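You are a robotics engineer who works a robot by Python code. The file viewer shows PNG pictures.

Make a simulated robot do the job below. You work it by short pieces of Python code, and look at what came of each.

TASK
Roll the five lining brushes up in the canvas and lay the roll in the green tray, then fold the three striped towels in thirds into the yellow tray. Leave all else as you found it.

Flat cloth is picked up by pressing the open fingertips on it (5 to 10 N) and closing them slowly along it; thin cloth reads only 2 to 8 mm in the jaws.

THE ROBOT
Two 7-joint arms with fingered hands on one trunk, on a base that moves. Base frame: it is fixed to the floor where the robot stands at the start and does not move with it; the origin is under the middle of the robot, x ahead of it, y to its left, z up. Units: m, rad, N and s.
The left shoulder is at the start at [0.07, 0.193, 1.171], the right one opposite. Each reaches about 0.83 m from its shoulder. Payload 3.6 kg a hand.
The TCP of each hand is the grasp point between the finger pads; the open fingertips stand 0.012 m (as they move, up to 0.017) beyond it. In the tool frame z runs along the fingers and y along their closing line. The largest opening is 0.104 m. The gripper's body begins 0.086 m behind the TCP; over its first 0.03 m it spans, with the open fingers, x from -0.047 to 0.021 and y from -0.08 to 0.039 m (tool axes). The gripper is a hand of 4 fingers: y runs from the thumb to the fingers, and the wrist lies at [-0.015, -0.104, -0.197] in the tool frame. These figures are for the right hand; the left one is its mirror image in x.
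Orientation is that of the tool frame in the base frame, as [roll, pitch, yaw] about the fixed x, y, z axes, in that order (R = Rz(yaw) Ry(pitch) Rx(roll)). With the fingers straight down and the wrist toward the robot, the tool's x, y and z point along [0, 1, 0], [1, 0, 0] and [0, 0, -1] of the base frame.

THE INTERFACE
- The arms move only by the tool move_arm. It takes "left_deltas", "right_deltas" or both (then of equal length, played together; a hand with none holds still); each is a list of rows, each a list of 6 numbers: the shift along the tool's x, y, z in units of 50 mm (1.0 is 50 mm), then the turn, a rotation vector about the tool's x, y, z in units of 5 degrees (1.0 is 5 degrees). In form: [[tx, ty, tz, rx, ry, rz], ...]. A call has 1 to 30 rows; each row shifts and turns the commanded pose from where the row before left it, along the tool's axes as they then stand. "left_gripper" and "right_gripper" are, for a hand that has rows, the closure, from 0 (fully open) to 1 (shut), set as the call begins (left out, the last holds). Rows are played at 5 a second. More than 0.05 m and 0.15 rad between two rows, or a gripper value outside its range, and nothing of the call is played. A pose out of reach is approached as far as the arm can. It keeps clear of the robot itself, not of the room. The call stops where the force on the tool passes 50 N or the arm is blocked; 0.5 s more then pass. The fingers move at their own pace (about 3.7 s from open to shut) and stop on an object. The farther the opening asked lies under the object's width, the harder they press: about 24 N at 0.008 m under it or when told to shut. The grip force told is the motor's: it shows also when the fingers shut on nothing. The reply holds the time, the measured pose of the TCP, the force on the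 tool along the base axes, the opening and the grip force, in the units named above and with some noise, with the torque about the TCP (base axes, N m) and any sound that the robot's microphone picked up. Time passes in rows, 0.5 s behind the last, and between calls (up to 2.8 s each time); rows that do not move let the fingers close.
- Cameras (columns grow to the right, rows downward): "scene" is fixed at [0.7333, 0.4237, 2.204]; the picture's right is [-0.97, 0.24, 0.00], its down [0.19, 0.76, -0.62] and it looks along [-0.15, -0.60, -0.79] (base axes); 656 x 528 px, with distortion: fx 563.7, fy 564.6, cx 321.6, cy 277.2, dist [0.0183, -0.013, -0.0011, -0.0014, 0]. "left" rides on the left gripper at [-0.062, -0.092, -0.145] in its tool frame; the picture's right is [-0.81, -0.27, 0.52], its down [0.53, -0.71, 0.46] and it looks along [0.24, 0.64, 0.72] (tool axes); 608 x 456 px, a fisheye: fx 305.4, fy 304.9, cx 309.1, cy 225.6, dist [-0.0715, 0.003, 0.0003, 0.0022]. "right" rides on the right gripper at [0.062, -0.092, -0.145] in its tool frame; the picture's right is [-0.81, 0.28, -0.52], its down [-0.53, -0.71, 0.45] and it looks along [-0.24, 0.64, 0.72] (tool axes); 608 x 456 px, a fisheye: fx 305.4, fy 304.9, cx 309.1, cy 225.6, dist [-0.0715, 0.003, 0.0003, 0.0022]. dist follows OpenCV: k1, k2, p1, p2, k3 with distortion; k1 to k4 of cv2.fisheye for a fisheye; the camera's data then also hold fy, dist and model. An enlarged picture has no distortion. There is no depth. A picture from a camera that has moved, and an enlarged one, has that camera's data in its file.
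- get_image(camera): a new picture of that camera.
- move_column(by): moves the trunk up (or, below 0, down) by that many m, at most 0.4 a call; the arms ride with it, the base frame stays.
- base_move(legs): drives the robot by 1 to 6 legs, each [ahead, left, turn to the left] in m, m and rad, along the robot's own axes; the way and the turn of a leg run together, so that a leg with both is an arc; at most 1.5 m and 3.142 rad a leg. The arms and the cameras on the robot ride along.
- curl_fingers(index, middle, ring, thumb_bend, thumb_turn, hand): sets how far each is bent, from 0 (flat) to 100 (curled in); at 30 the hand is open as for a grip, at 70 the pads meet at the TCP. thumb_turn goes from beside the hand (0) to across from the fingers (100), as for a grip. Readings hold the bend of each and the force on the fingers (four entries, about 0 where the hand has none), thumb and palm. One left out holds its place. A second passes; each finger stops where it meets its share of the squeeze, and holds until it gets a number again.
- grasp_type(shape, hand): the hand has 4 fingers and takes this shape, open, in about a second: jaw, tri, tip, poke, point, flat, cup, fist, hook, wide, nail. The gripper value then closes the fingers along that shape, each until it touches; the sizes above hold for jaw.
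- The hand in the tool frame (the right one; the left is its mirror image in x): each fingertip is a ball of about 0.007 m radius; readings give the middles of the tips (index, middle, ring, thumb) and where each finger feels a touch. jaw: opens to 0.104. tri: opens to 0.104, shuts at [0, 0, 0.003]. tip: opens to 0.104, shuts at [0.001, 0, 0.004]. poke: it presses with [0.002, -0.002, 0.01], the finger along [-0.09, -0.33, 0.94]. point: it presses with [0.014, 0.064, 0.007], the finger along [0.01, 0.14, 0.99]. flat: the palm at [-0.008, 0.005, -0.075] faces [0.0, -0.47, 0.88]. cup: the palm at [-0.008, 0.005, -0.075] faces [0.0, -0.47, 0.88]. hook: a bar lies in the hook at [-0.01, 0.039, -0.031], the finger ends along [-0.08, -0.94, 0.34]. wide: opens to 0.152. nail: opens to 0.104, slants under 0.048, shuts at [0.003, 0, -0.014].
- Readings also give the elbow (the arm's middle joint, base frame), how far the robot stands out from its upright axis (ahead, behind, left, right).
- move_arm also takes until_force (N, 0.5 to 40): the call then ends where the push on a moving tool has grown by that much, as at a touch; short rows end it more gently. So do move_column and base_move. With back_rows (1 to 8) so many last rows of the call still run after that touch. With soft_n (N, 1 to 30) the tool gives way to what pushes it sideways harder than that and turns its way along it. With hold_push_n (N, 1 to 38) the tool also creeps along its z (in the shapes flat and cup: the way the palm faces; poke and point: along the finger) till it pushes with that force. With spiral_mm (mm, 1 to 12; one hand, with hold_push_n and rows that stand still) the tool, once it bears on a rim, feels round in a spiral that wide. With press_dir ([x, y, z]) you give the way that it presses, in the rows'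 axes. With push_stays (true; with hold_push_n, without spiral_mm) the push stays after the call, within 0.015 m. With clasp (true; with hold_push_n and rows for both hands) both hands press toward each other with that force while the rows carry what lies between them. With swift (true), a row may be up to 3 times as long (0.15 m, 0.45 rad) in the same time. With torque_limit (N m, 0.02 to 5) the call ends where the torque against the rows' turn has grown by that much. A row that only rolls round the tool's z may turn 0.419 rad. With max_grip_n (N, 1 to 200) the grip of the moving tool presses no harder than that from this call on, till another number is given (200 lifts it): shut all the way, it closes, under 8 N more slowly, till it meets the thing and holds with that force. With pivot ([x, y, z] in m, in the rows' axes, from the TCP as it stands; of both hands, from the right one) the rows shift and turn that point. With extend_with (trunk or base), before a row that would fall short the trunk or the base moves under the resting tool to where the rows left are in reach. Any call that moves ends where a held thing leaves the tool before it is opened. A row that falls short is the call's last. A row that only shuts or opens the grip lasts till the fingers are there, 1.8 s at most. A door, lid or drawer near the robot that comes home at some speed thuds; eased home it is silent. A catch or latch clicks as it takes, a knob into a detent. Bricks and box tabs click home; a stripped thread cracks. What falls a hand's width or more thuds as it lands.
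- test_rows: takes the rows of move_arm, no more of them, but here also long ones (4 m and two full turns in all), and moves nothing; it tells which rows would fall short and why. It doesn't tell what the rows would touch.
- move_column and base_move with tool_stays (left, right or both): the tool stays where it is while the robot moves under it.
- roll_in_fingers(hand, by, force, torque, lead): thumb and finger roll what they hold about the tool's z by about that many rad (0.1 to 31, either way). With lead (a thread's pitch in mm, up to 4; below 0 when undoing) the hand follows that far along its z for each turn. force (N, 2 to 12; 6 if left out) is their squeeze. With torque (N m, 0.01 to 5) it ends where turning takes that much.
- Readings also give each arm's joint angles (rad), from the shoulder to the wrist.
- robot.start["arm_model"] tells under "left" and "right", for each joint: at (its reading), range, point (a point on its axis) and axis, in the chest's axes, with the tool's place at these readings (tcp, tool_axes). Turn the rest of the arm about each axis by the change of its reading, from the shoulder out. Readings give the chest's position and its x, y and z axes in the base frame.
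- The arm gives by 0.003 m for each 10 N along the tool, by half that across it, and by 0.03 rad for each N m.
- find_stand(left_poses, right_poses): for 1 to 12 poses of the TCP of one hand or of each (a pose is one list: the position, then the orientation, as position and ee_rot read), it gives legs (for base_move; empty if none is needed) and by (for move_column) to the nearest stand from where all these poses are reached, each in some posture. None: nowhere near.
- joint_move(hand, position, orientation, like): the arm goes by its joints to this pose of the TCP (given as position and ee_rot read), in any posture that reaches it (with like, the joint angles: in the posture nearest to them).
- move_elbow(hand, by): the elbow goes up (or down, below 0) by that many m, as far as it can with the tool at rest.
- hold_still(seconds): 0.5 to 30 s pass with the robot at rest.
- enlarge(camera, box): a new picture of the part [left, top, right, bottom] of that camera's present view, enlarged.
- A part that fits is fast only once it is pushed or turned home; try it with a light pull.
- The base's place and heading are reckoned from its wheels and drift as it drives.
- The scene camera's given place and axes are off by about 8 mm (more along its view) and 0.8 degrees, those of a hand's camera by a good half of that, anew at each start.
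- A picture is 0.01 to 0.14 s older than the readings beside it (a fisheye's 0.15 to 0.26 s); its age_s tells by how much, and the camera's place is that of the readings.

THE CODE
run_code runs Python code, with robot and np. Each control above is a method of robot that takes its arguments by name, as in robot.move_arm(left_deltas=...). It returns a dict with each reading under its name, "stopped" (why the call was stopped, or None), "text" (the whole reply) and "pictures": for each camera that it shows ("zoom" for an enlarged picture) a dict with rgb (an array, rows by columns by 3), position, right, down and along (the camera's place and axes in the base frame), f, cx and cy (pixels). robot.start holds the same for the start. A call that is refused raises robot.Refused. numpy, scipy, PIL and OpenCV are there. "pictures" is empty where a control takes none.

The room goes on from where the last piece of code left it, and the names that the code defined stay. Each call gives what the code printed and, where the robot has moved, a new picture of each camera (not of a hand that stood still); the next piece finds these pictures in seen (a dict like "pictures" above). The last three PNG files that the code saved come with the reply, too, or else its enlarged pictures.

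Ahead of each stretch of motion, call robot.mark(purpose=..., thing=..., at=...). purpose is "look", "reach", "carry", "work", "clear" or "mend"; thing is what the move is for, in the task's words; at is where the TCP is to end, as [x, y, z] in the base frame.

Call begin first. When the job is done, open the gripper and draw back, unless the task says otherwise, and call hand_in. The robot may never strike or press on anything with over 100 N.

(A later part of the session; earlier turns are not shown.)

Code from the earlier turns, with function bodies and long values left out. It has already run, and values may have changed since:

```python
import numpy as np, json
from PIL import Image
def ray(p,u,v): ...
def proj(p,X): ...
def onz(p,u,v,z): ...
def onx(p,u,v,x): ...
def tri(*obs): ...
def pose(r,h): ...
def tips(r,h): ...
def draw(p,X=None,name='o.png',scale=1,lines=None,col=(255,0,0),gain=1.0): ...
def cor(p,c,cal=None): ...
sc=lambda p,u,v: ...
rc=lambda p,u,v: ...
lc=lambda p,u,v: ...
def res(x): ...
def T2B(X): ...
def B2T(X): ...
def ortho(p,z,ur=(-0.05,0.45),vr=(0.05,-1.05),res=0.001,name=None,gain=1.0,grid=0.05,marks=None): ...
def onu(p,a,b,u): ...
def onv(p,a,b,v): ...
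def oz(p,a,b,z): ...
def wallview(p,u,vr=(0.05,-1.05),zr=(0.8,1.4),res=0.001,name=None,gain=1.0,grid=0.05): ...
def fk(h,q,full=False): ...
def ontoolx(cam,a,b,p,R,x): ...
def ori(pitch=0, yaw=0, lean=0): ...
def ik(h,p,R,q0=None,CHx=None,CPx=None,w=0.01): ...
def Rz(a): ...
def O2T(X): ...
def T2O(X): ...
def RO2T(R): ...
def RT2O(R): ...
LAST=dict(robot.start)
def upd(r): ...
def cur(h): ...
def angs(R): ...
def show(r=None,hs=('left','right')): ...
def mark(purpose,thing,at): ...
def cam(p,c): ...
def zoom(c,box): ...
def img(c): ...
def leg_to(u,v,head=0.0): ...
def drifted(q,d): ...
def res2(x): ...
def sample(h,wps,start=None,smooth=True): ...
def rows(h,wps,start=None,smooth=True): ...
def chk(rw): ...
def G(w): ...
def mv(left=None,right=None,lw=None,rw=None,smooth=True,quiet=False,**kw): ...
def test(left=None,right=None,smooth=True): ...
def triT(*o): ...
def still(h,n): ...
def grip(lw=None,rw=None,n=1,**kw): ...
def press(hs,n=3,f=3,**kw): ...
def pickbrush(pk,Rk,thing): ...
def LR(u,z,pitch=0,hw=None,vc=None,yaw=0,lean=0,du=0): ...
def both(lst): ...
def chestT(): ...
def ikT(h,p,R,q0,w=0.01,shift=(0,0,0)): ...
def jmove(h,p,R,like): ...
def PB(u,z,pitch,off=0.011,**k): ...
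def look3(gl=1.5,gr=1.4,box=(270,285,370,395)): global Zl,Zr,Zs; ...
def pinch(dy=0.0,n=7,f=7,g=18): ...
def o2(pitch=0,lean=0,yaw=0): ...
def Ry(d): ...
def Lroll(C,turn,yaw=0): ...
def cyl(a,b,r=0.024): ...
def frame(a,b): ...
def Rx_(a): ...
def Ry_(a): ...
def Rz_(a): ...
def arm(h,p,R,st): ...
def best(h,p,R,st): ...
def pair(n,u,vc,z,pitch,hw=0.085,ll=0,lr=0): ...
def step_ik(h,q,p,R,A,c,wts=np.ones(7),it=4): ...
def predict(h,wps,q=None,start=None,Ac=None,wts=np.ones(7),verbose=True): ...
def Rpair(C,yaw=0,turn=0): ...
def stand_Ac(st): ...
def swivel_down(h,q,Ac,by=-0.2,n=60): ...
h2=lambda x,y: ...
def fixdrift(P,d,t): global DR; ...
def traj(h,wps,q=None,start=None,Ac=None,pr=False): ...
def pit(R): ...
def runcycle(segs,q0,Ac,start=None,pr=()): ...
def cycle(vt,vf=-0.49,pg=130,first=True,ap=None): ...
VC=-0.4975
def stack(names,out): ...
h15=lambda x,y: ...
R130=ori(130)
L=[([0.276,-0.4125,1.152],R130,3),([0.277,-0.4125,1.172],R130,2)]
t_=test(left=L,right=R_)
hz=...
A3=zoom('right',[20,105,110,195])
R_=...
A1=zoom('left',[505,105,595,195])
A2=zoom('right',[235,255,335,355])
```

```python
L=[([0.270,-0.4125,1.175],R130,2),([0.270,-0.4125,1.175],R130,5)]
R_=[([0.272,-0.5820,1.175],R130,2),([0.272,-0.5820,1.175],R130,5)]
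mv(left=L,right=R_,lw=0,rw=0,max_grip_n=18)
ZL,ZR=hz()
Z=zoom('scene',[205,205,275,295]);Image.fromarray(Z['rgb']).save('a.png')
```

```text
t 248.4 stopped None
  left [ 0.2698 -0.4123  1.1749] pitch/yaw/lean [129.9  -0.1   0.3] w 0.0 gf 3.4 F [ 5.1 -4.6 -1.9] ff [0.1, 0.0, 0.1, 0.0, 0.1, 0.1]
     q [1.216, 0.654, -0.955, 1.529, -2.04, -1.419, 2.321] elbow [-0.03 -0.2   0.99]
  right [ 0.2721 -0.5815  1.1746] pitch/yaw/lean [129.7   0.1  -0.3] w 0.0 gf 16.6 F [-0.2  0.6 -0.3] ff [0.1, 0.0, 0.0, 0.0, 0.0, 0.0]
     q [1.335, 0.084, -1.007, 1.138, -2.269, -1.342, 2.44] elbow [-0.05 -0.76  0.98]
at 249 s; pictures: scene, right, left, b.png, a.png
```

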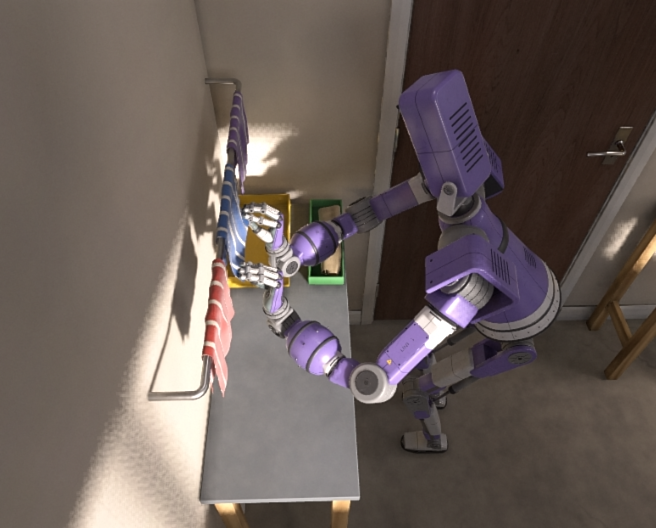

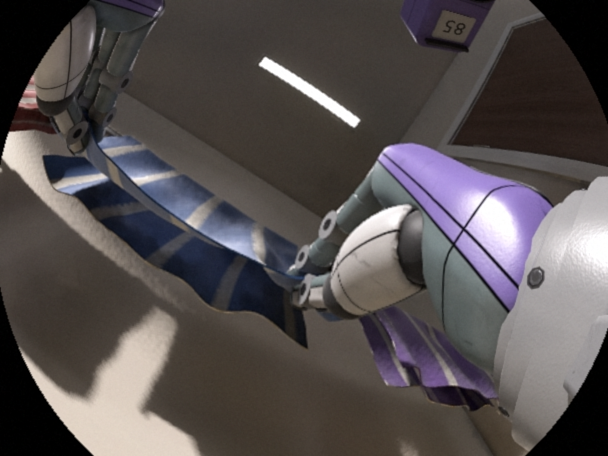

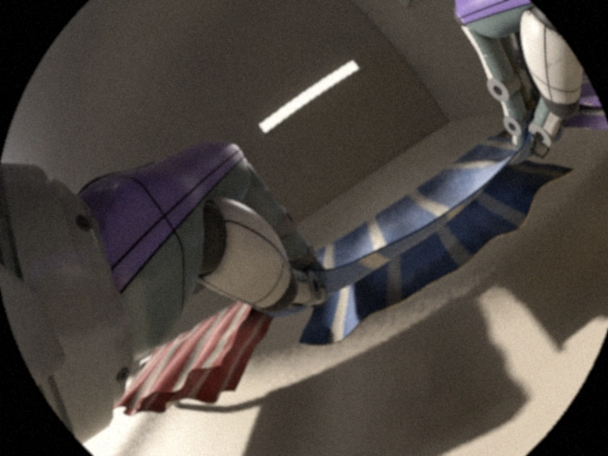

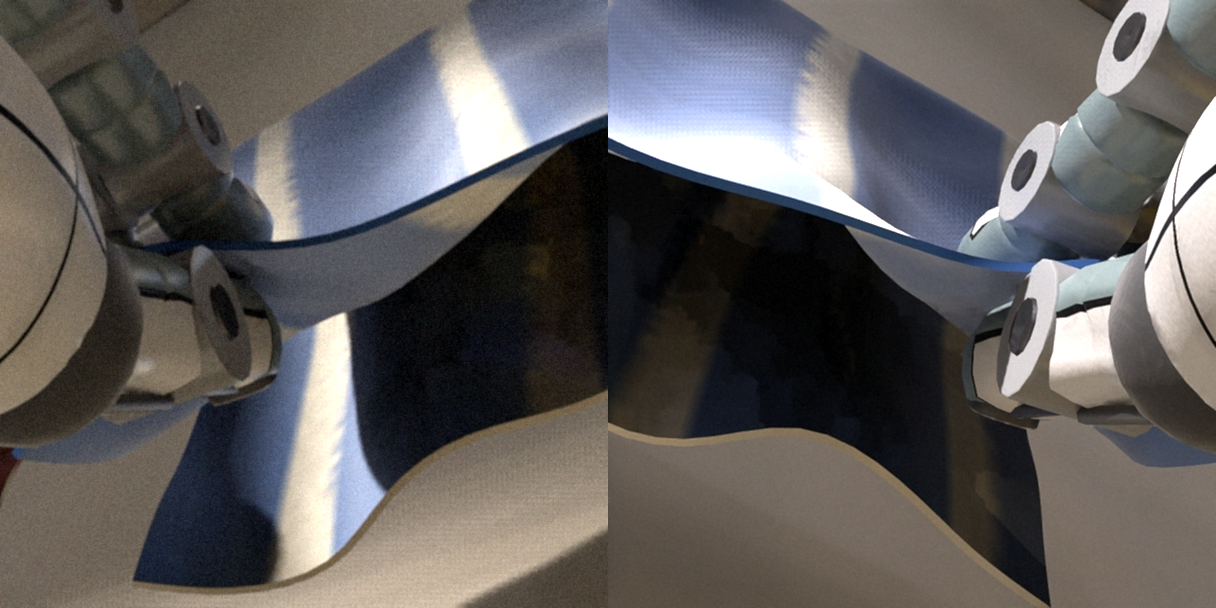

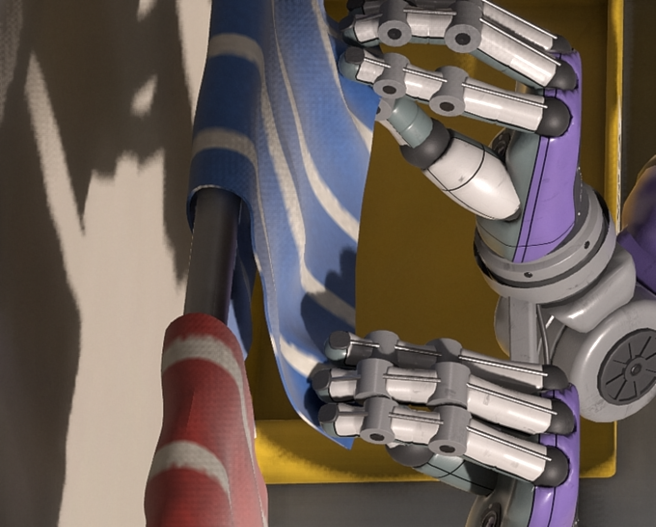

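```python
def rest(vt,vf=-0.49,pull=None):
    segs={}
    segs['pull']=pull
    segs['down']=[(LR(0.225,1.30,80,vc=vf),8),(LR(0.325,1.125,70,vc=vf),7)]
    segs['lay']=[(LR(0.045,0.83,52,vc=vf),14)]
    segs['pinch']=[(LR(0.11,0.865,35,vc=vf),4),(LR(0.14,0.84,0,vc=vf),5),(LR(0.14,0.8125,0,vc=vf),2)]
    return segs
q0={h:np.array(LAST[h+'_joint angles']) for h in('left','right')};Ac=chestT()
for pull in ([(LR(0.20,1.27,120,vc=VC),5),(LR(0.15,1.50,100,vc=VC),9)],[(LR(0.205,1.26,108,vc=VC),5),(LR(0.155,1.52,100,vc=VC),10)]):
    runcycle(rest(VC,pull=pull),q0,Ac,pr=('pull',) if pull[1][1]==10 else ());print()
print(LAST['left_bend'],LAST['right_bend'],LAST['left_fingertips'],LAST['right_fingertips'])
```

```text
l pull   [ 1.94  0.71 -0.58  2.33 -0.19 -1.31  0.84] el [ 0.03 -0.19  1.17] elv -0.19 elz 0.99 wrz 0.99 e 0.000 m 0.06 dq 0.19
l down   [ 1.17  0.81 -0.73  2.08 -0.61 -1.01  1.33] el [-0.05 -0.16  1.01] elv -0.19 elz 1.01 wrz 1.09 e 0.000 m 0.06 dq 0.08
l lay    [ 0.3   0.89 -1.09  2.25 -1.41 -1.37  1.78] el [-0.24 -0.12  0.96] elv -0.15 elz 0.96 wrz 0.87 e 0.000 m 0.13 dq 0.07
l pinch  [ 0.85  0.85 -0.76  2.21  0.3  -1.46  1.09] el [-0.11 -0.14  0.97] elv -0.14 elz 0.96 wrz 0.90 e 0.000 m 0.05 dq 0.25
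r pull   [ 1.75 -0.12 -0.51  2.09 -0.48 -1.06  0.48] el [ 0.01 -0.72  1.1 ] elv -0.80 elz 0.94 wrz 0.99 e 0.000 m 0.28 dq 0.31
r down   [ 1.12 -0.02 -0.63  1.76 -0.76 -0.72  0.87] el [-0.09 -0.74  0.93] elv -0.74 elz 0.93 wrz 1.09 e 0.000 m 0.29 dq 0.08
r lay    [ 0.13  0.29 -0.84  2.08 -1.55 -0.73  1.45] el [-0.39 -0.78  0.88] elv -0.78 elz 0.86 wrz 0.87 e 0.000 m 0.37 dq 0.09
r pinch  [ 0.7  -0.09 -0.55  1.92 -0.22 -1.56  0.37] el [-0.2  -0.7   0.88] elv -0.76 elz 0.86 wrz 0.90 e 0.000 m 0.29 dq 0.30

l [ 0.254 -0.412  1.189]  126 [ 1.17  0.72 -0.92  1.72 -1.95 -1.32  2.2 ] el [-0.04 -0.19  0.99] wr [ 0.15 -0.4   0.99] e 0.000 m 0.69 dq 0.19
l [ 0.239 -0.412  1.205]  121 [ 1.13  0.77 -0.88  1.89 -1.84 -1.24  2.08] el [-0.05 -0.17  0.99] wr [ 0.12 -0.4   1.01] e 0.000 m 0.63 dq 0.17
l [ 0.226 -0.412  1.222]  117 [ 1.11  0.81 -0.84  2.04 -1.7  -1.16  1.94] el [-0.06 -0.16  1.  ] wr [ 0.1  -0.4   1.04] e 0.000 m 0.47 dq 0.15
l [ 0.214 -0.412  1.241]  112 [ 1.1   0.84 -0.79  2.17 -1.54 -1.11  1.78] el [-0.07 -0.15  1.  ] wr [ 0.07 -0.4   1.07] e 0.000 m 0.34 dq 0.16
l [ 0.205 -0.412  1.26 ]  108 [ 1.11  0.85 -0.74  2.29 -1.34 -1.08  1.61] el [-0.06 -0.15  1.01] wr [ 0.05 -0.4   1.1 ] e 0.000 m 0.23 dq 0.20
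l [ 0.197 -0.412  1.281]  107 [ 1.15  0.85 -0.71  2.34 -1.23 -1.07  1.52] el [-0.06 -0.15  1.01] wr [ 0.04 -0.4   1.12] e 0.000 m 0.17 dq 0.11
l [ 0.19  -0.412  1.303]  106 [ 1.2   0.85 -0.69  2.39 -1.11 -1.07  1.42] el [-0.05 -0.15  1.02] wr [ 0.03 -0.4   1.15] e 0.000 m 0.12 dq 0.12
l [ 0.183 -0.412  1.326]  106 [ 1.26  0.85 -0.67  2.43 -0.99 -1.09  1.32] el [-0.04 -0.15  1.03] wr [ 0.02 -0.4   1.17] e 0.000 m 0.09 dq 0.13
l [ 0.176 -0.412  1.35 ]  105 [ 1.35  0.84 -0.65  2.45 -0.85 -1.11  1.23] el [-0.03 -0.16  1.04] wr [ 0.01 -0.4   1.2 ] e 0.000 m 0.06 dq 0.13
l [ 0.171 -0.412  1.375]  104 [ 1.44  0.82 -0.63  2.47 -0.72 -1.14  1.14] el [-0.01 -0.16  1.06] wr [ 0.   -0.4   1.23] e 0.000 m 0.05 dq 0.14
l [ 0.165 -0.412  1.402]  103 [ 1.55  0.8  -0.61  2.46 -0.58 -1.18  1.05] el [-0.   -0.17  1.08] wr [-0.   -0.4   1.26] e 0.000 m 0.05 dq 0.13
l [ 0.161 -0.412  1.43 ]  102 [ 1.66  0.78 -0.6   2.44 -0.46 -1.22  0.98] el [ 0.01 -0.17  1.1 ] wr [-0.01 -0.4   1.29] e 0.000 m 0.07 dq 0.12
l [ 0.158 -0.412  1.458]  102 [ 1.77  0.75 -0.59  2.4  -0.35 -1.25  0.92] el [ 0.02 -0.18  1.13] wr [-0.01 -0.4   1.32] e 0.000 m 0.11 dq 0.11
l [ 0.156 -0.412  1.489]  101 [ 1.88  0.72 -0.58  2.34 -0.25 -1.27  0.87] el [ 0.03 -0.19  1.15] wr [-0.02 -0.4   1.35] e 0.000 m 0.17 dq 0.11
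l [ 0.155 -0.412  1.52 ]  100 [ 1.99  0.68 -0.58  2.27 -0.16 -1.28  0.82] el [ 0.04 -0.2   1.18] wr [-0.02 -0.4   1.38] e 0.000 m 0.25 dq 0.11
l pull   [ 1.99  0.68 -0.58  2.27 -0.16 -1.28  0.82] el [ 0.04 -0.2   1.18] elv -0.20 elz 0.99 wrz 0.99 e 0.000 m 0.05 dq 0.20
l down   [ 1.17  0.8  -0.73  2.08 -0.61 -1.01  1.33] el [-0.05 -0.16  1.01] elv -0.19 elz 1.01 wrz 1.09 e 0.000 m 0.06 dq 0.08
l lay    [ 0.29  0.88 -1.08  2.25 -1.41 -1.36  1.78] el [-0.24 -0.12  0.96] elv -0.15 elz 0.96 wrz 0.87 e 0.000 m 0.13 dq 0.07
l pinch  [ 0.85  0.84 -0.75  2.21  0.3  -1.46  1.08] el [-0.11 -0.14  0.97] elv -0.14 elz 0.96 wrz 0.90 e 0.000 m 0.05 dq 0.25
r [ 0.256 -0.582  1.189]  125 [ 1.27  0.15 -0.97  1.38 -2.2  -1.18  2.31] el [-0.07 -0.78  0.96] wr [ 0.16 -0.6   0.99] e 0.000 m 0.55 dq 0.24
r [ 0.24  -0.582  1.205]  121 [ 1.21  0.18 -0.93  1.57 -2.12 -1.03  2.18] el [-0.08 -0.79  0.95] wr [ 0.13 -0.6   1.01] e 0.000 m 0.59 dq 0.20
r [ 0.226 -0.582  1.222]  117 [ 1.16  0.19 -0.87  1.74 -2.01 -0.89  2.02] el [-0.09 -0.79  0.94] wr [ 0.1  -0.6   1.04] e 0.000 m 0.59 dq 0.17
r [ 0.214 -0.582  1.241]  112 [ 1.11  0.16 -0.8   1.88 -1.86 -0.74  1.82] el [-0.1  -0.79  0.93] wr [ 0.07 -0.6   1.07] e 0.000 m 0.56 dq 0.20
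r [ 0.205 -0.582  1.26 ]  108 [ 1.06  0.08 -0.7   2.   -1.66 -0.6   1.56] el [-0.11 -0.76  0.92] wr [ 0.05 -0.6   1.1 ] e 0.000 m 0.49 dq 0.27
r [ 0.197 -0.582  1.281]  107 [ 1.06  0.03 -0.66  2.05 -1.51 -0.54  1.37] el [-0.1  -0.75  0.92] wr [ 0.04 -0.6   1.12] e 0.000 m 0.44 dq 0.18
r [ 0.19  -0.582  1.303]  106 [ 1.08 -0.01 -0.63  2.1  -1.33 -0.53  1.17] el [-0.1  -0.74  0.93] wr [ 0.03 -0.6   1.15] e 0.000 m 0.39 dq 0.21
r [ 0.183 -0.582  1.326]  106 [ 1.14 -0.02 -0.63  2.14 -1.15 -0.57  0.98] el [-0.08 -0.73  0.94] wr [ 0.02 -0.6   1.17] e 0.000 m 0.37 dq 0.18
r [ 0.176 -0.582  1.35 ]  105 [ 1.22 -0.02 -0.64  2.17 -1.   -0.65  0.85] el [-0.07 -0.74  0.96] wr [ 0.01 -0.6   1.2 ] e 0.000 m 0.35 dq 0.15
r [ 0.17  -0.582  1.375]  104 [ 1.31 -0.03 -0.63  2.18 -0.87 -0.74  0.75] el [-0.05 -0.74  0.98] wr [ 0.   -0.6   1.23] e 0.000 m 0.33 dq 0.12
r [ 0.165 -0.582  1.402]  103 [ 1.41 -0.04 -0.62  2.19 -0.77 -0.83  0.67] el [-0.03 -0.74  1.  ] wr [-0.   -0.6   1.25] e 0.000 m 0.33 dq 0.11
r [ 0.161 -0.582  1.43 ]  102 [ 1.51 -0.05 -0.6   2.17 -0.67 -0.9   0.61] el [-0.01 -0.73  1.03] wr [-0.01 -0.6   1.29] e 0.000 m 0.34 dq 0.10
r [ 0.158 -0.582  1.458]  102 [ 1.61 -0.07 -0.57  2.14 -0.59 -0.97  0.56] el [ 0.   -0.73  1.06] wr [-0.01 -0.6   1.32] e 0.000 m 0.33 dq 0.10
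r [ 0.156 -0.582  1.489]  101 [ 1.71 -0.1  -0.54  2.09 -0.52 -1.02  0.52] el [ 0.01 -0.73  1.09] wr [-0.02 -0.6   1.35] e 0.000 m 0.31 dq 0.10
r [ 0.155 -0.582  1.52 ]  100 [ 1.82 -0.12 -0.5   2.03 -0.46 -1.06  0.49] el [ 0.02 -0.72  1.12] wr [-0.02 -0.6   1.38] e 0.000 m 0.28 dq 0.11
r pull   [ 1.82 -0.12 -0.5   2.03 -0.46 -1.06  0.49] el [ 0.02 -0.72  1.12] elv -0.79 elz 0.92 wrz 0.99 e 0.000 m 0.28 dq 0.27
r down   [ 1.13 -0.   -0.65  1.76 -0.76 -0.73  0.89] el [-0.09 -0.74  0.94] elv -0.74 elz 0.94 wrz 1.09 e 0.000 m 0.29 dq 0.08
r lay    [ 0.15  0.31 -0.87  2.08 -1.54 -0.77  1.45] el [-0.38 -0.79  0.88] elv -0.79 elz 0.86 wrz 0.87 e 0.000 m 0.37 dq 0.09
r pinch  [ 0.71 -0.07 -0.57  1.92 -0.2  -1.56  0.39] el [-0.19 -0.71  0.88] elv -0.77 elz 0.86 wrz 0.90 e 0.000 m 0.30 dq 0.28

[67.0, 71.0, 72.0, 70.0, 100.0] [69.0, 71.0, 72.0, 70.0, 100.0] [[-0.0057, 0.0055, 0.0047], [0.0114, 0.0021, 0.0046], [0.0278, -0.0002, 0.001], [-0.0004, -0.009, 0.0039]] [[0.0064, 0.0045, 0.0038], [-0.0106, 0.0028, 0.0046], [-0.0276, -0.0003, 0.0], [-0.0014, -0.0081, 0.0053]]
at 249 s; pictures: none, as the robot has not moved
```

```python
r=robot.get_image(camera='left');print({k:v for k,v in r.items() if 'grasp' in k or 'width' in k})
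go=both([(LR(0.205,1.26,108),5),(LR(0.15,1.52,100),10)])
t_=test(**go)
if 'every row' in t_['text'] and r.get('left_grasp_force',18)>10:
    mark('carry','blue striped towel',LR(0.045,0.83,52,vc=-0.49)[1][0])
    mv(**go)
    Z=zoom('scene',[190,120,370,330]);Image.fromarray(Z['rgb']).save('a.png')
```

```text
{}
L (15, 0.0314, 0.077)
R (15, 0.0314, 0.076)
every row is in reach
left fingertips at the last pose, as now bent (base frame): [[0.616, -0.395, 1.526], [0.619, -0.379, 1.522], [0.619, -0.364, 1.52], [0.618, -0.39, 1.514]]
right fingertips at the last pose, as now bent (base frame): [[0.583, -0.552, 1.522], [0.579, -0.57, 1.522], [0.572, -0.586, 1.52], [0.583, -0.56, 1.513]]
t 252.7 stopped None
  left [ 0.1511 -0.4113  1.5205] pitch/yaw/lean [100.2   0.1  -0.1] w 0.0 gf 18.2 F [ 3.3 -4.3 -2. ] ff [0.1, 0.1, 0.0, 0.0, 0.0, 0.0]
     q [2.004, 0.693, -0.585, 2.276, -0.155, -1.297, 0.819] elbow [ 0.04 -0.2   1.18]
  right [ 0.1492 -0.582   1.5198] pitch/yaw/lean [100.   -0.2   0.2] w 0.0 gf 18.0 F [-0.2  0.3 -0.7] ff [0.0, 0.0, 0.1, 0.1, 0.1, 0.0]
     q [2.073, 0.209, -0.806, 2.04, -0.386, -1.271, 0.922] elbow [ 0.01 -0.82  1.2 ]
at 253 s; pictures: scene, right, left, a.png
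```

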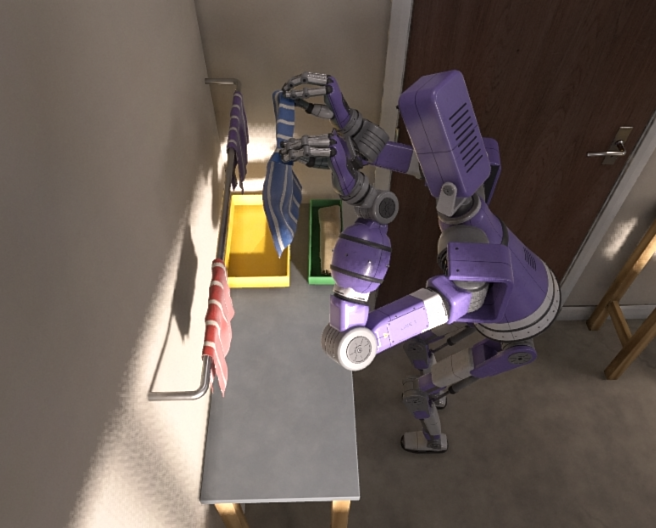

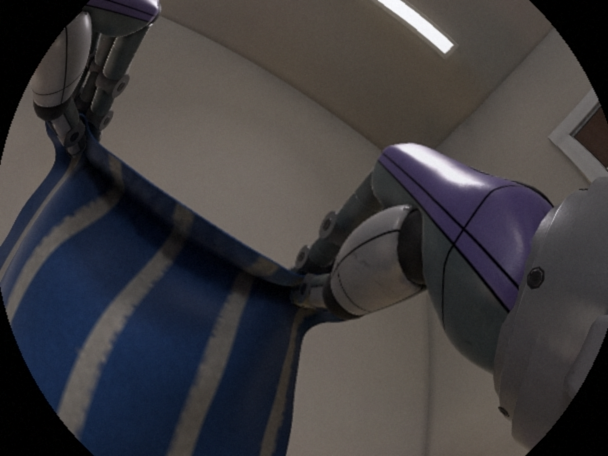

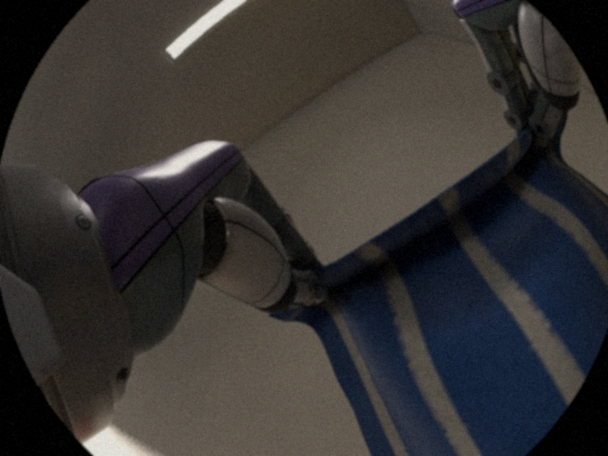

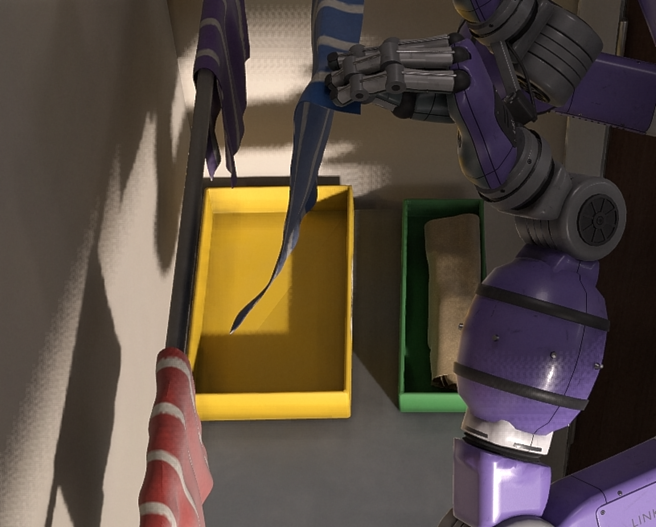

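```python
Z=zoom('scene',[230,130,330,280]);
X=[[0.165,v,z] for v in(-0.385,-0.61) for z in(1.22,1.21,1.20)]
draw(Z,T2B(np.array(X)),'a.png',gain=1.4,scale=1.5)
VF=-0.49
def laysegs(vf=VF):
    return {'down':[(LR(0.225,1.31,82,vc=vf),7),(LR(0.338,1.13,72,vc=vf),8),(LR(0.335,1.095,70,vc=vf),3)],'lay':[(LR(0.052,0.828,52,vc=vf),14)],
      'rel':[(LR(0.02,0.832,52,vc=vf),3),(LR(0.04,0.865,50,vc=vf),2),(LR(0.115,0.865,35,vc=vf),3),(LR(0.135,0.84,0,vc=vf),5)],'pinch':[(LR(0.135,0.8125,0,vc=vf),2)],
      'lift':[(LR(0.19,1.05,25,vc=vf),8),(LR(0.235,1.07,30,vc=-0.815),10)],
      'fold':[(LR(0.235,1.03,30,vc=-0.815),2),(LR(0.345,0.92,25,vc=-0.815),6),(LR(0.25,0.825,12,vc=-0.815),6)]}
q0={h:np.array(LAST[h+'_joint angles']) for h in('left','right')};Ac=chestT()
runcycle(laysegs(),q0,Ac)
```

```text
l down   [ 1.13  0.78 -0.75  2.01 -0.7  -0.97  1.42] el [-0.05 -0.16  1.  ] elv -0.19 elz 1.00 wrz 1.06 e 0.000 m 0.07 dq 0.08
l lay    [ 0.3   0.88 -1.07  2.24 -1.39 -1.35  1.78] el [-0.23 -0.12  0.95] elv -0.16 elz 0.95 wrz 0.87 e 0.000 m 0.19 dq 0.07
l rel    [ 0.88  0.85 -0.72  2.28  0.35 -1.55  1.08] el [-0.11 -0.14  0.98] elv -0.14 elz 0.96 wrz 0.87 e 0.000 m 0.06 dq 0.25
l pinch  [ 0.83  0.85 -0.75  2.23  0.29 -1.47  1.09] el [-0.11 -0.14  0.97] elv -0.14 elz 0.97 wrz 1.01 e 0.000 m 0.26 dq 0.04
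l lift   [ 1.66 -0.13 -1.1   1.57 -0.11 -1.81  1.14] el [ 0.04 -0.45  1.07] elv -0.45 elz 0.98 wrz 1.05 e 0.000 m 0.05 dq 0.20
l fold   [ 1.38 -0.13 -1.17  1.16 -0.05 -1.39  1.28] el [-0.01 -0.45  0.99] elv -0.47 elz 0.99 wrz 1.00 e 0.000 m 0.21 dq 0.15
r down   [ 1.43  0.27 -1.12  1.69 -0.77 -1.01  1.43] el [-0.05 -0.82  1.  ] elv -0.84 elz 1.00 wrz 1.06 e 0.000 m 0.36 dq 0.07
r lay    [ 0.75  0.53 -1.5   2.07 -1.25 -1.37  1.58] el [-0.23 -0.87  0.9 ] elv -0.87 elz 0.90 wrz 0.87 e 0.000 m 0.41 dq 0.07
r rel    [ 1.12  0.29 -1.    1.99  0.19 -1.66  0.94] el [-0.11 -0.82  0.93] elv -0.87 elz 0.90 wrz 0.87 e 0.000 m 0.27 dq 0.21
r pinch  [ 1.08  0.3  -1.03  1.94  0.15 -1.59  0.95] el [-0.12 -0.82  0.93] elv -0.82 elz 0.93 wrz 1.01 e 0.000 m 0.38 dq 0.04
r lift   [ 1.17  0.98 -0.33  1.95  0.78 -1.04  0.45] el [-0.19 -1.    1.05] elv -1.00 elz 0.94 wrz 1.05 e 0.000 m 0.16 dq 0.13
r fold   [ 1.04  0.78 -0.56  1.53  0.69 -0.84  0.3 ] el [-0.18 -0.96  0.99] elv -1.00 elz 0.99 wrz 1.00 e 0.000 m 0.56 dq 0.14
at 256 s; pictures: a.png
```

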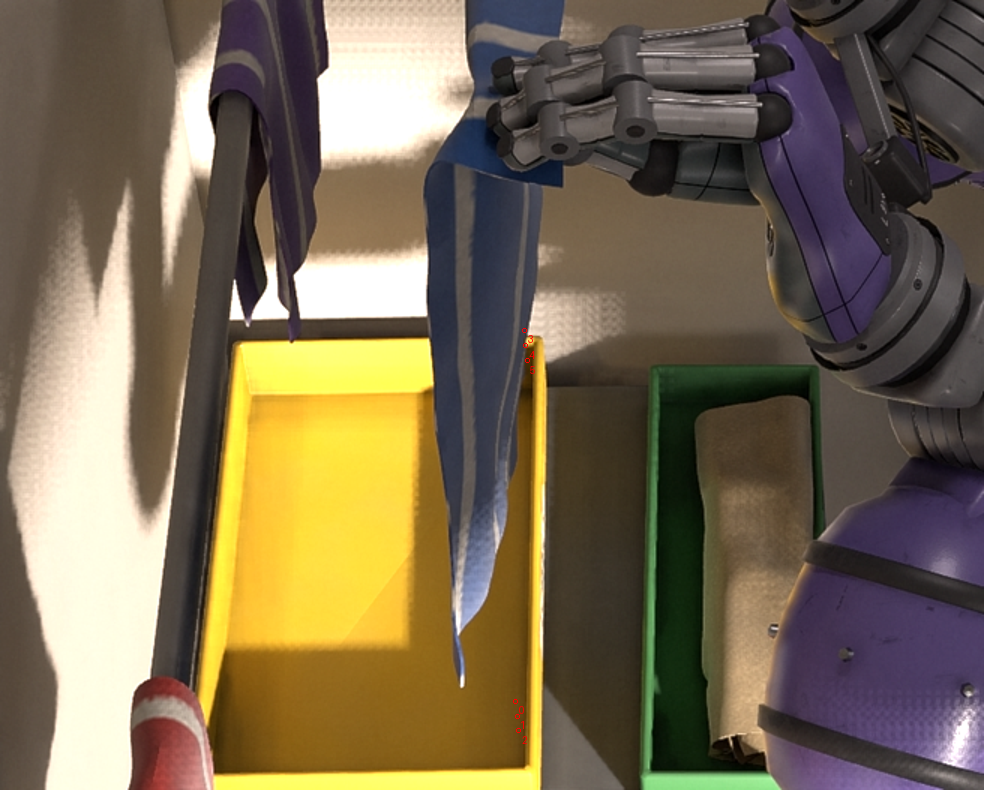

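```python
go=both([(LR(0.225,1.31,82,vc=VF),8),(LR(0.333,1.135,72,vc=VF),8),(LR(0.335,1.125,72,vc=VF),2)])
t_=test(**go)
if 'every row' in t_['text']:
    mv(**go)
    Z=zoom('scene',[180,220,330,380]);Image.fromarray(Z['rgb']).save('a.png')
```

```text
L (18, 0.0319, 0.04)
R (18, 0.0319, 0.039)
every row is in reach
left fingertips at the last pose, as now bent (base frame): [[0.799, -0.425, 1.128], [0.799, -0.409, 1.124], [0.799, -0.393, 1.124], [0.794, -0.419, 1.118]]
right fingertips at the last pose, as now bent (base frame): [[0.768, -0.582, 1.126], [0.765, -0.6, 1.126], [0.757, -0.616, 1.125], [0.764, -0.589, 1.118]]
t 262.7 stopped None
  left [ 0.3336 -0.4061  1.1243] pitch/yaw/lean [71.7  0.1 -0.1] w 0.0 gf 18.2 F [ 1.3 -3.1 -1.1] ff [0.0, 0.0, 0.0, 0.0, 0.0, 0.0]
     q [1.169, 0.784, -0.74, 2.033, -0.668, -0.984, 1.374] elbow [-0.05 -0.17  1.  ]
  right [ 0.336  -0.576   1.1251] pitch/yaw/lean [72.   0.1  0.1] w 0.0 gf 18.4 F [-0.5 -0.1  0. ] ff [0.1, 0.0, 0.1, 0.0, 0.0, 0.0]
     q [1.466, 0.271, -1.103, 1.702, -0.756, -1.005, 1.403] elbow [-0.04 -0.82  1.01]
at 263 s; pictures: scene, right, left, a.png
```

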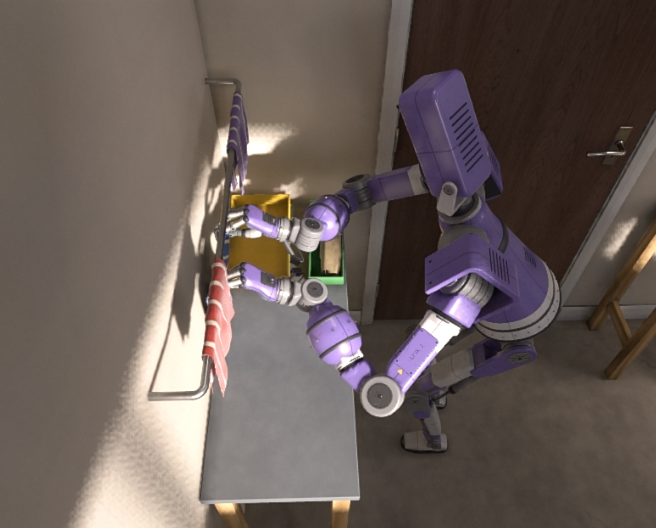

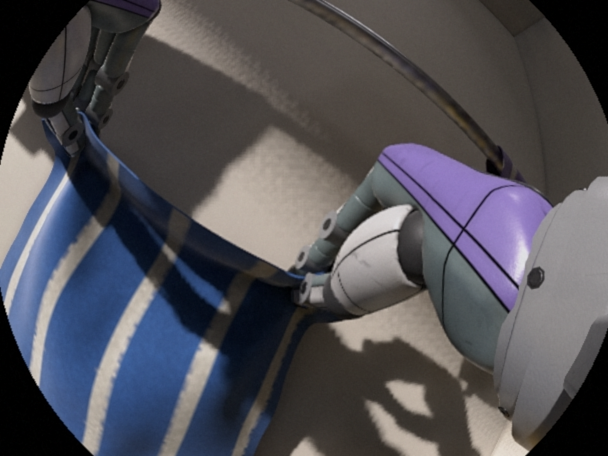

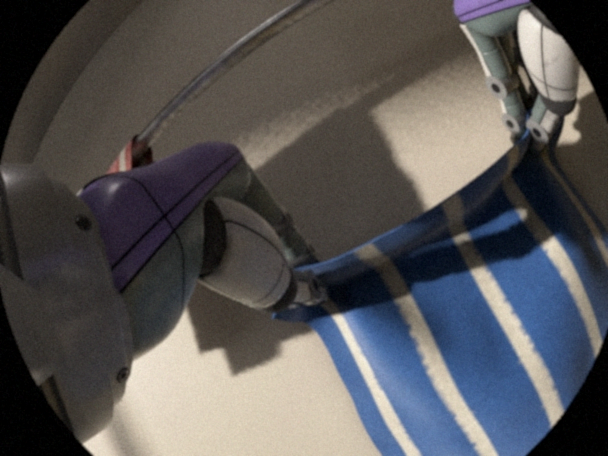

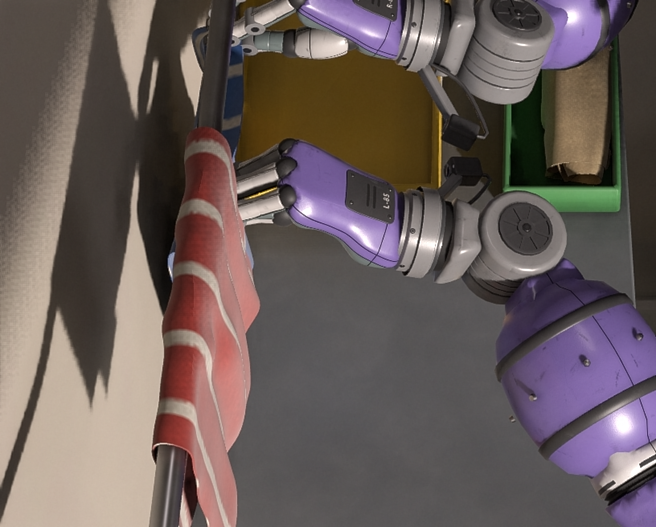

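```python
go=both([(LR(0.321,1.097,70,vc=VF),2),(LR(0.18,0.955,61,vc=VF),7),(LR(0.042,0.829,52,vc=VF),8)])
t_=test(**go)
if 'every row' in t_['text']:
    mv(**go)
    Z=zoom('scene',[210,260,360,400]);Image.fromarray(Z['rgb']).save('a.png')
    ortho(Z,0.802,ur=(-0.03,0.40),vr=(-0.28,-0.68),res=0.0005,name='b.png',gain=1.3)
```

```text
L (17, 0.0324, 0.022)
R (17, 0.032, 0.022)
every row is in reach
left fingertips at the last pose, as now bent (base frame): [[0.514, -0.367, 0.83], [0.513, -0.351, 0.827], [0.513, -0.335, 0.828], [0.506, -0.36, 0.822]]
right fingertips at the last pose, as now bent (base frame): [[0.48, -0.525, 0.827], [0.477, -0.543, 0.827], [0.469, -0.559, 0.828], [0.474, -0.532, 0.822]]
t 266.8 stopped None
  left [ 0.0408 -0.4048  0.8284] pitch/yaw/lean [52.1  0.   0.1] w 0.0 gf 17.7 F [ 1.  -2.6 -1.4] ff [0.0, 0.0, 0.0, 0.1, 0.1, 0.0]
     q [0.274, 0.88, -1.08, 2.243, -1.426, -1.363, 1.782] elbow [-0.24 -0.12  0.96]
  right [ 0.0421 -0.5763  0.8276] pitch/yaw/lean [51.9  0.2 -0.3] w 0.0 gf 17.2 F [-0.1 -0.1 -0.2] ff [0.0, 0.1, 0.1, 0.1, 0.0, 0.0]
     q [0.73, 0.538, -1.508, 2.084, -1.278, -1.37, 1.573] elbow [-0.24 -0.87  0.9 ]
at 267 s; pictures: scene, right, left, a.png, b.png
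```

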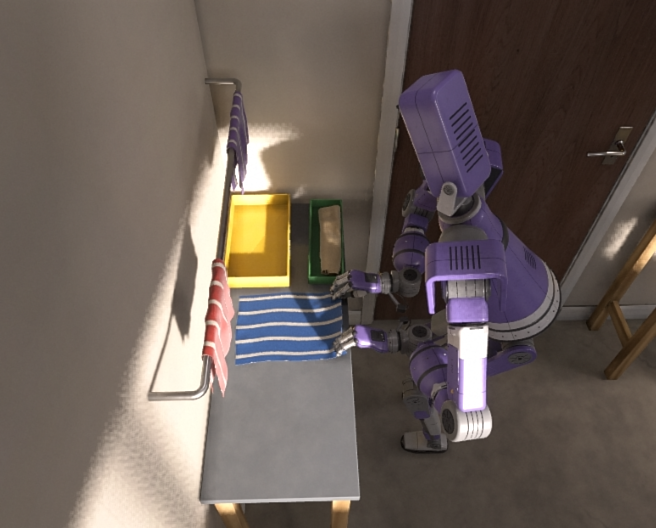

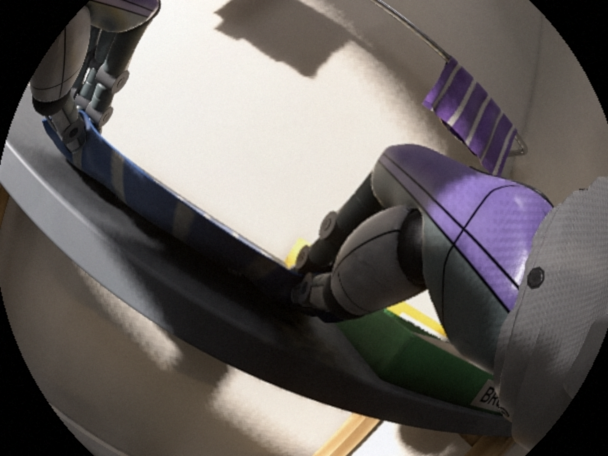

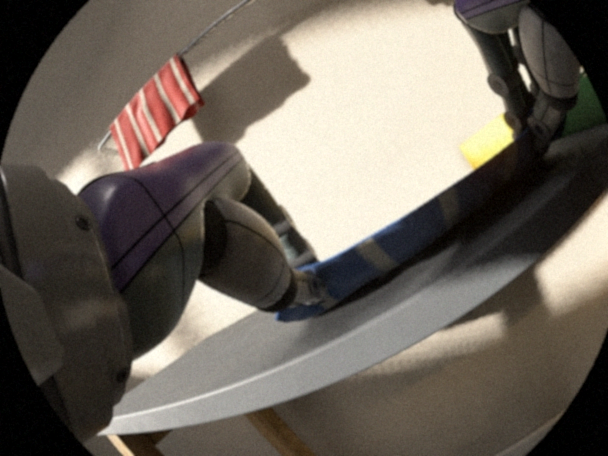

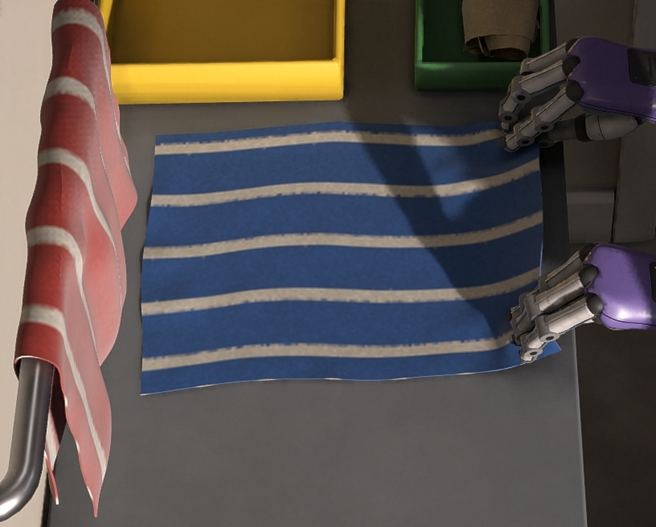

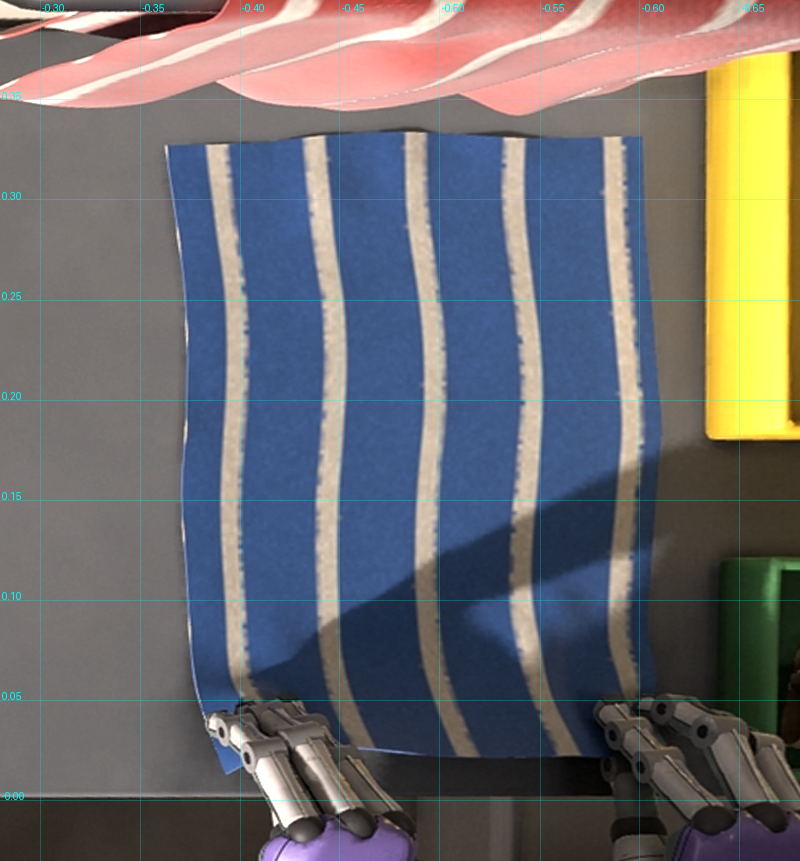

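```python
go=both([(LR(0.040,0.830,52,vc=VF),3),(LR(0.005,0.834,52,vc=VF),3),(LR(0.03,0.868,50,vc=VF),2),(LR(0.112,0.868,36,vc=VF),3),(LR(0.125,0.838,0,vc=-0.487),6)])
for h in('left','right'):
    o=traj(h,go[h]);print(h,o[-1]['q'].round(2),'e %.3f m %.2f dq %.2f'%(max(x['e'] for x in o),min(x['m'] for x in o),max(x['dq'] for x in o)))
t_=test(**go)
if 'every row' in t_['text']:
    mark('reach','blue striped towel',[0.12,-0.572,0.813])
    mv(**go,lw=0.024,rw=0.024)
    Z=zoom('scene',[210,260,360,400]);Lp=img('left');Rp=img('right')
    ortho(Z,0.802,ur=(-0.03,0.40),vr=(-0.28,-0.68),res=0.0005,name='a.png',gain=1.3)
    ortho(Lp,0.802,ur=(-0.03,0.40),vr=(-0.28,-0.68),res=0.0005,name='b.png',gain=1.5)
    ortho(Rp,0.802,ur=(-0.03,0.40),vr=(-0.28,-0.68),res=0.0005,name='c.png',gain=1.3)
```

```text
left [ 0.84  0.87 -0.71  2.31  0.34 -1.55  1.09] e 0.000 m 0.04 dq 0.25
right [ 1.08  0.28 -1.    2.02  0.16 -1.68  0.94] e 0.000 m 0.25 dq 0.21
L (17, 0.0348, 0.105)
R (17, 0.0348, 0.105)
every row is in reach
left fingertips at the last pose, as now bent (base frame): [[0.595, -0.38, 0.833], [0.594, -0.364, 0.834], [0.595, -0.349, 0.837], [0.585, -0.373, 0.835]]
right fingertips at the last pose, as now bent (base frame): [[0.56, -0.537, 0.835], [0.556, -0.555, 0.835], [0.551, -0.571, 0.839], [0.551, -0.543, 0.836]]
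t 270.7 stopped None
  left [ 0.1263 -0.4017  0.8379] pitch/yaw/lean [0.1 0.1 0.2] w 0.0252 gf 0.1 F [-0.2 -0.1  0. ] ff [0.0, 0.1, 0.0, 0.1, 0.0, 0.1]
     q [0.857, 0.876, -0.726, 2.306, 0.34, -1.545, 1.1] elbow [-0.11 -0.14  0.98]
  right [ 0.1244 -0.5721  0.8389] pitch/yaw/lean [ 0.3 -0.3  0.1] w 0.0252 gf 0.0 F [-0.4 -0.1 -0.2] ff [0.0, 0.1, 0.0, 0.0, 0.0, 0.0]
     q [1.086, 0.286, -1.005, 2.021, 0.155, -1.682, 0.949] elbow [-0.12 -0.82  0.93]
at 271 s; pictures: scene, right, left, a.png, b.png, c.png
```

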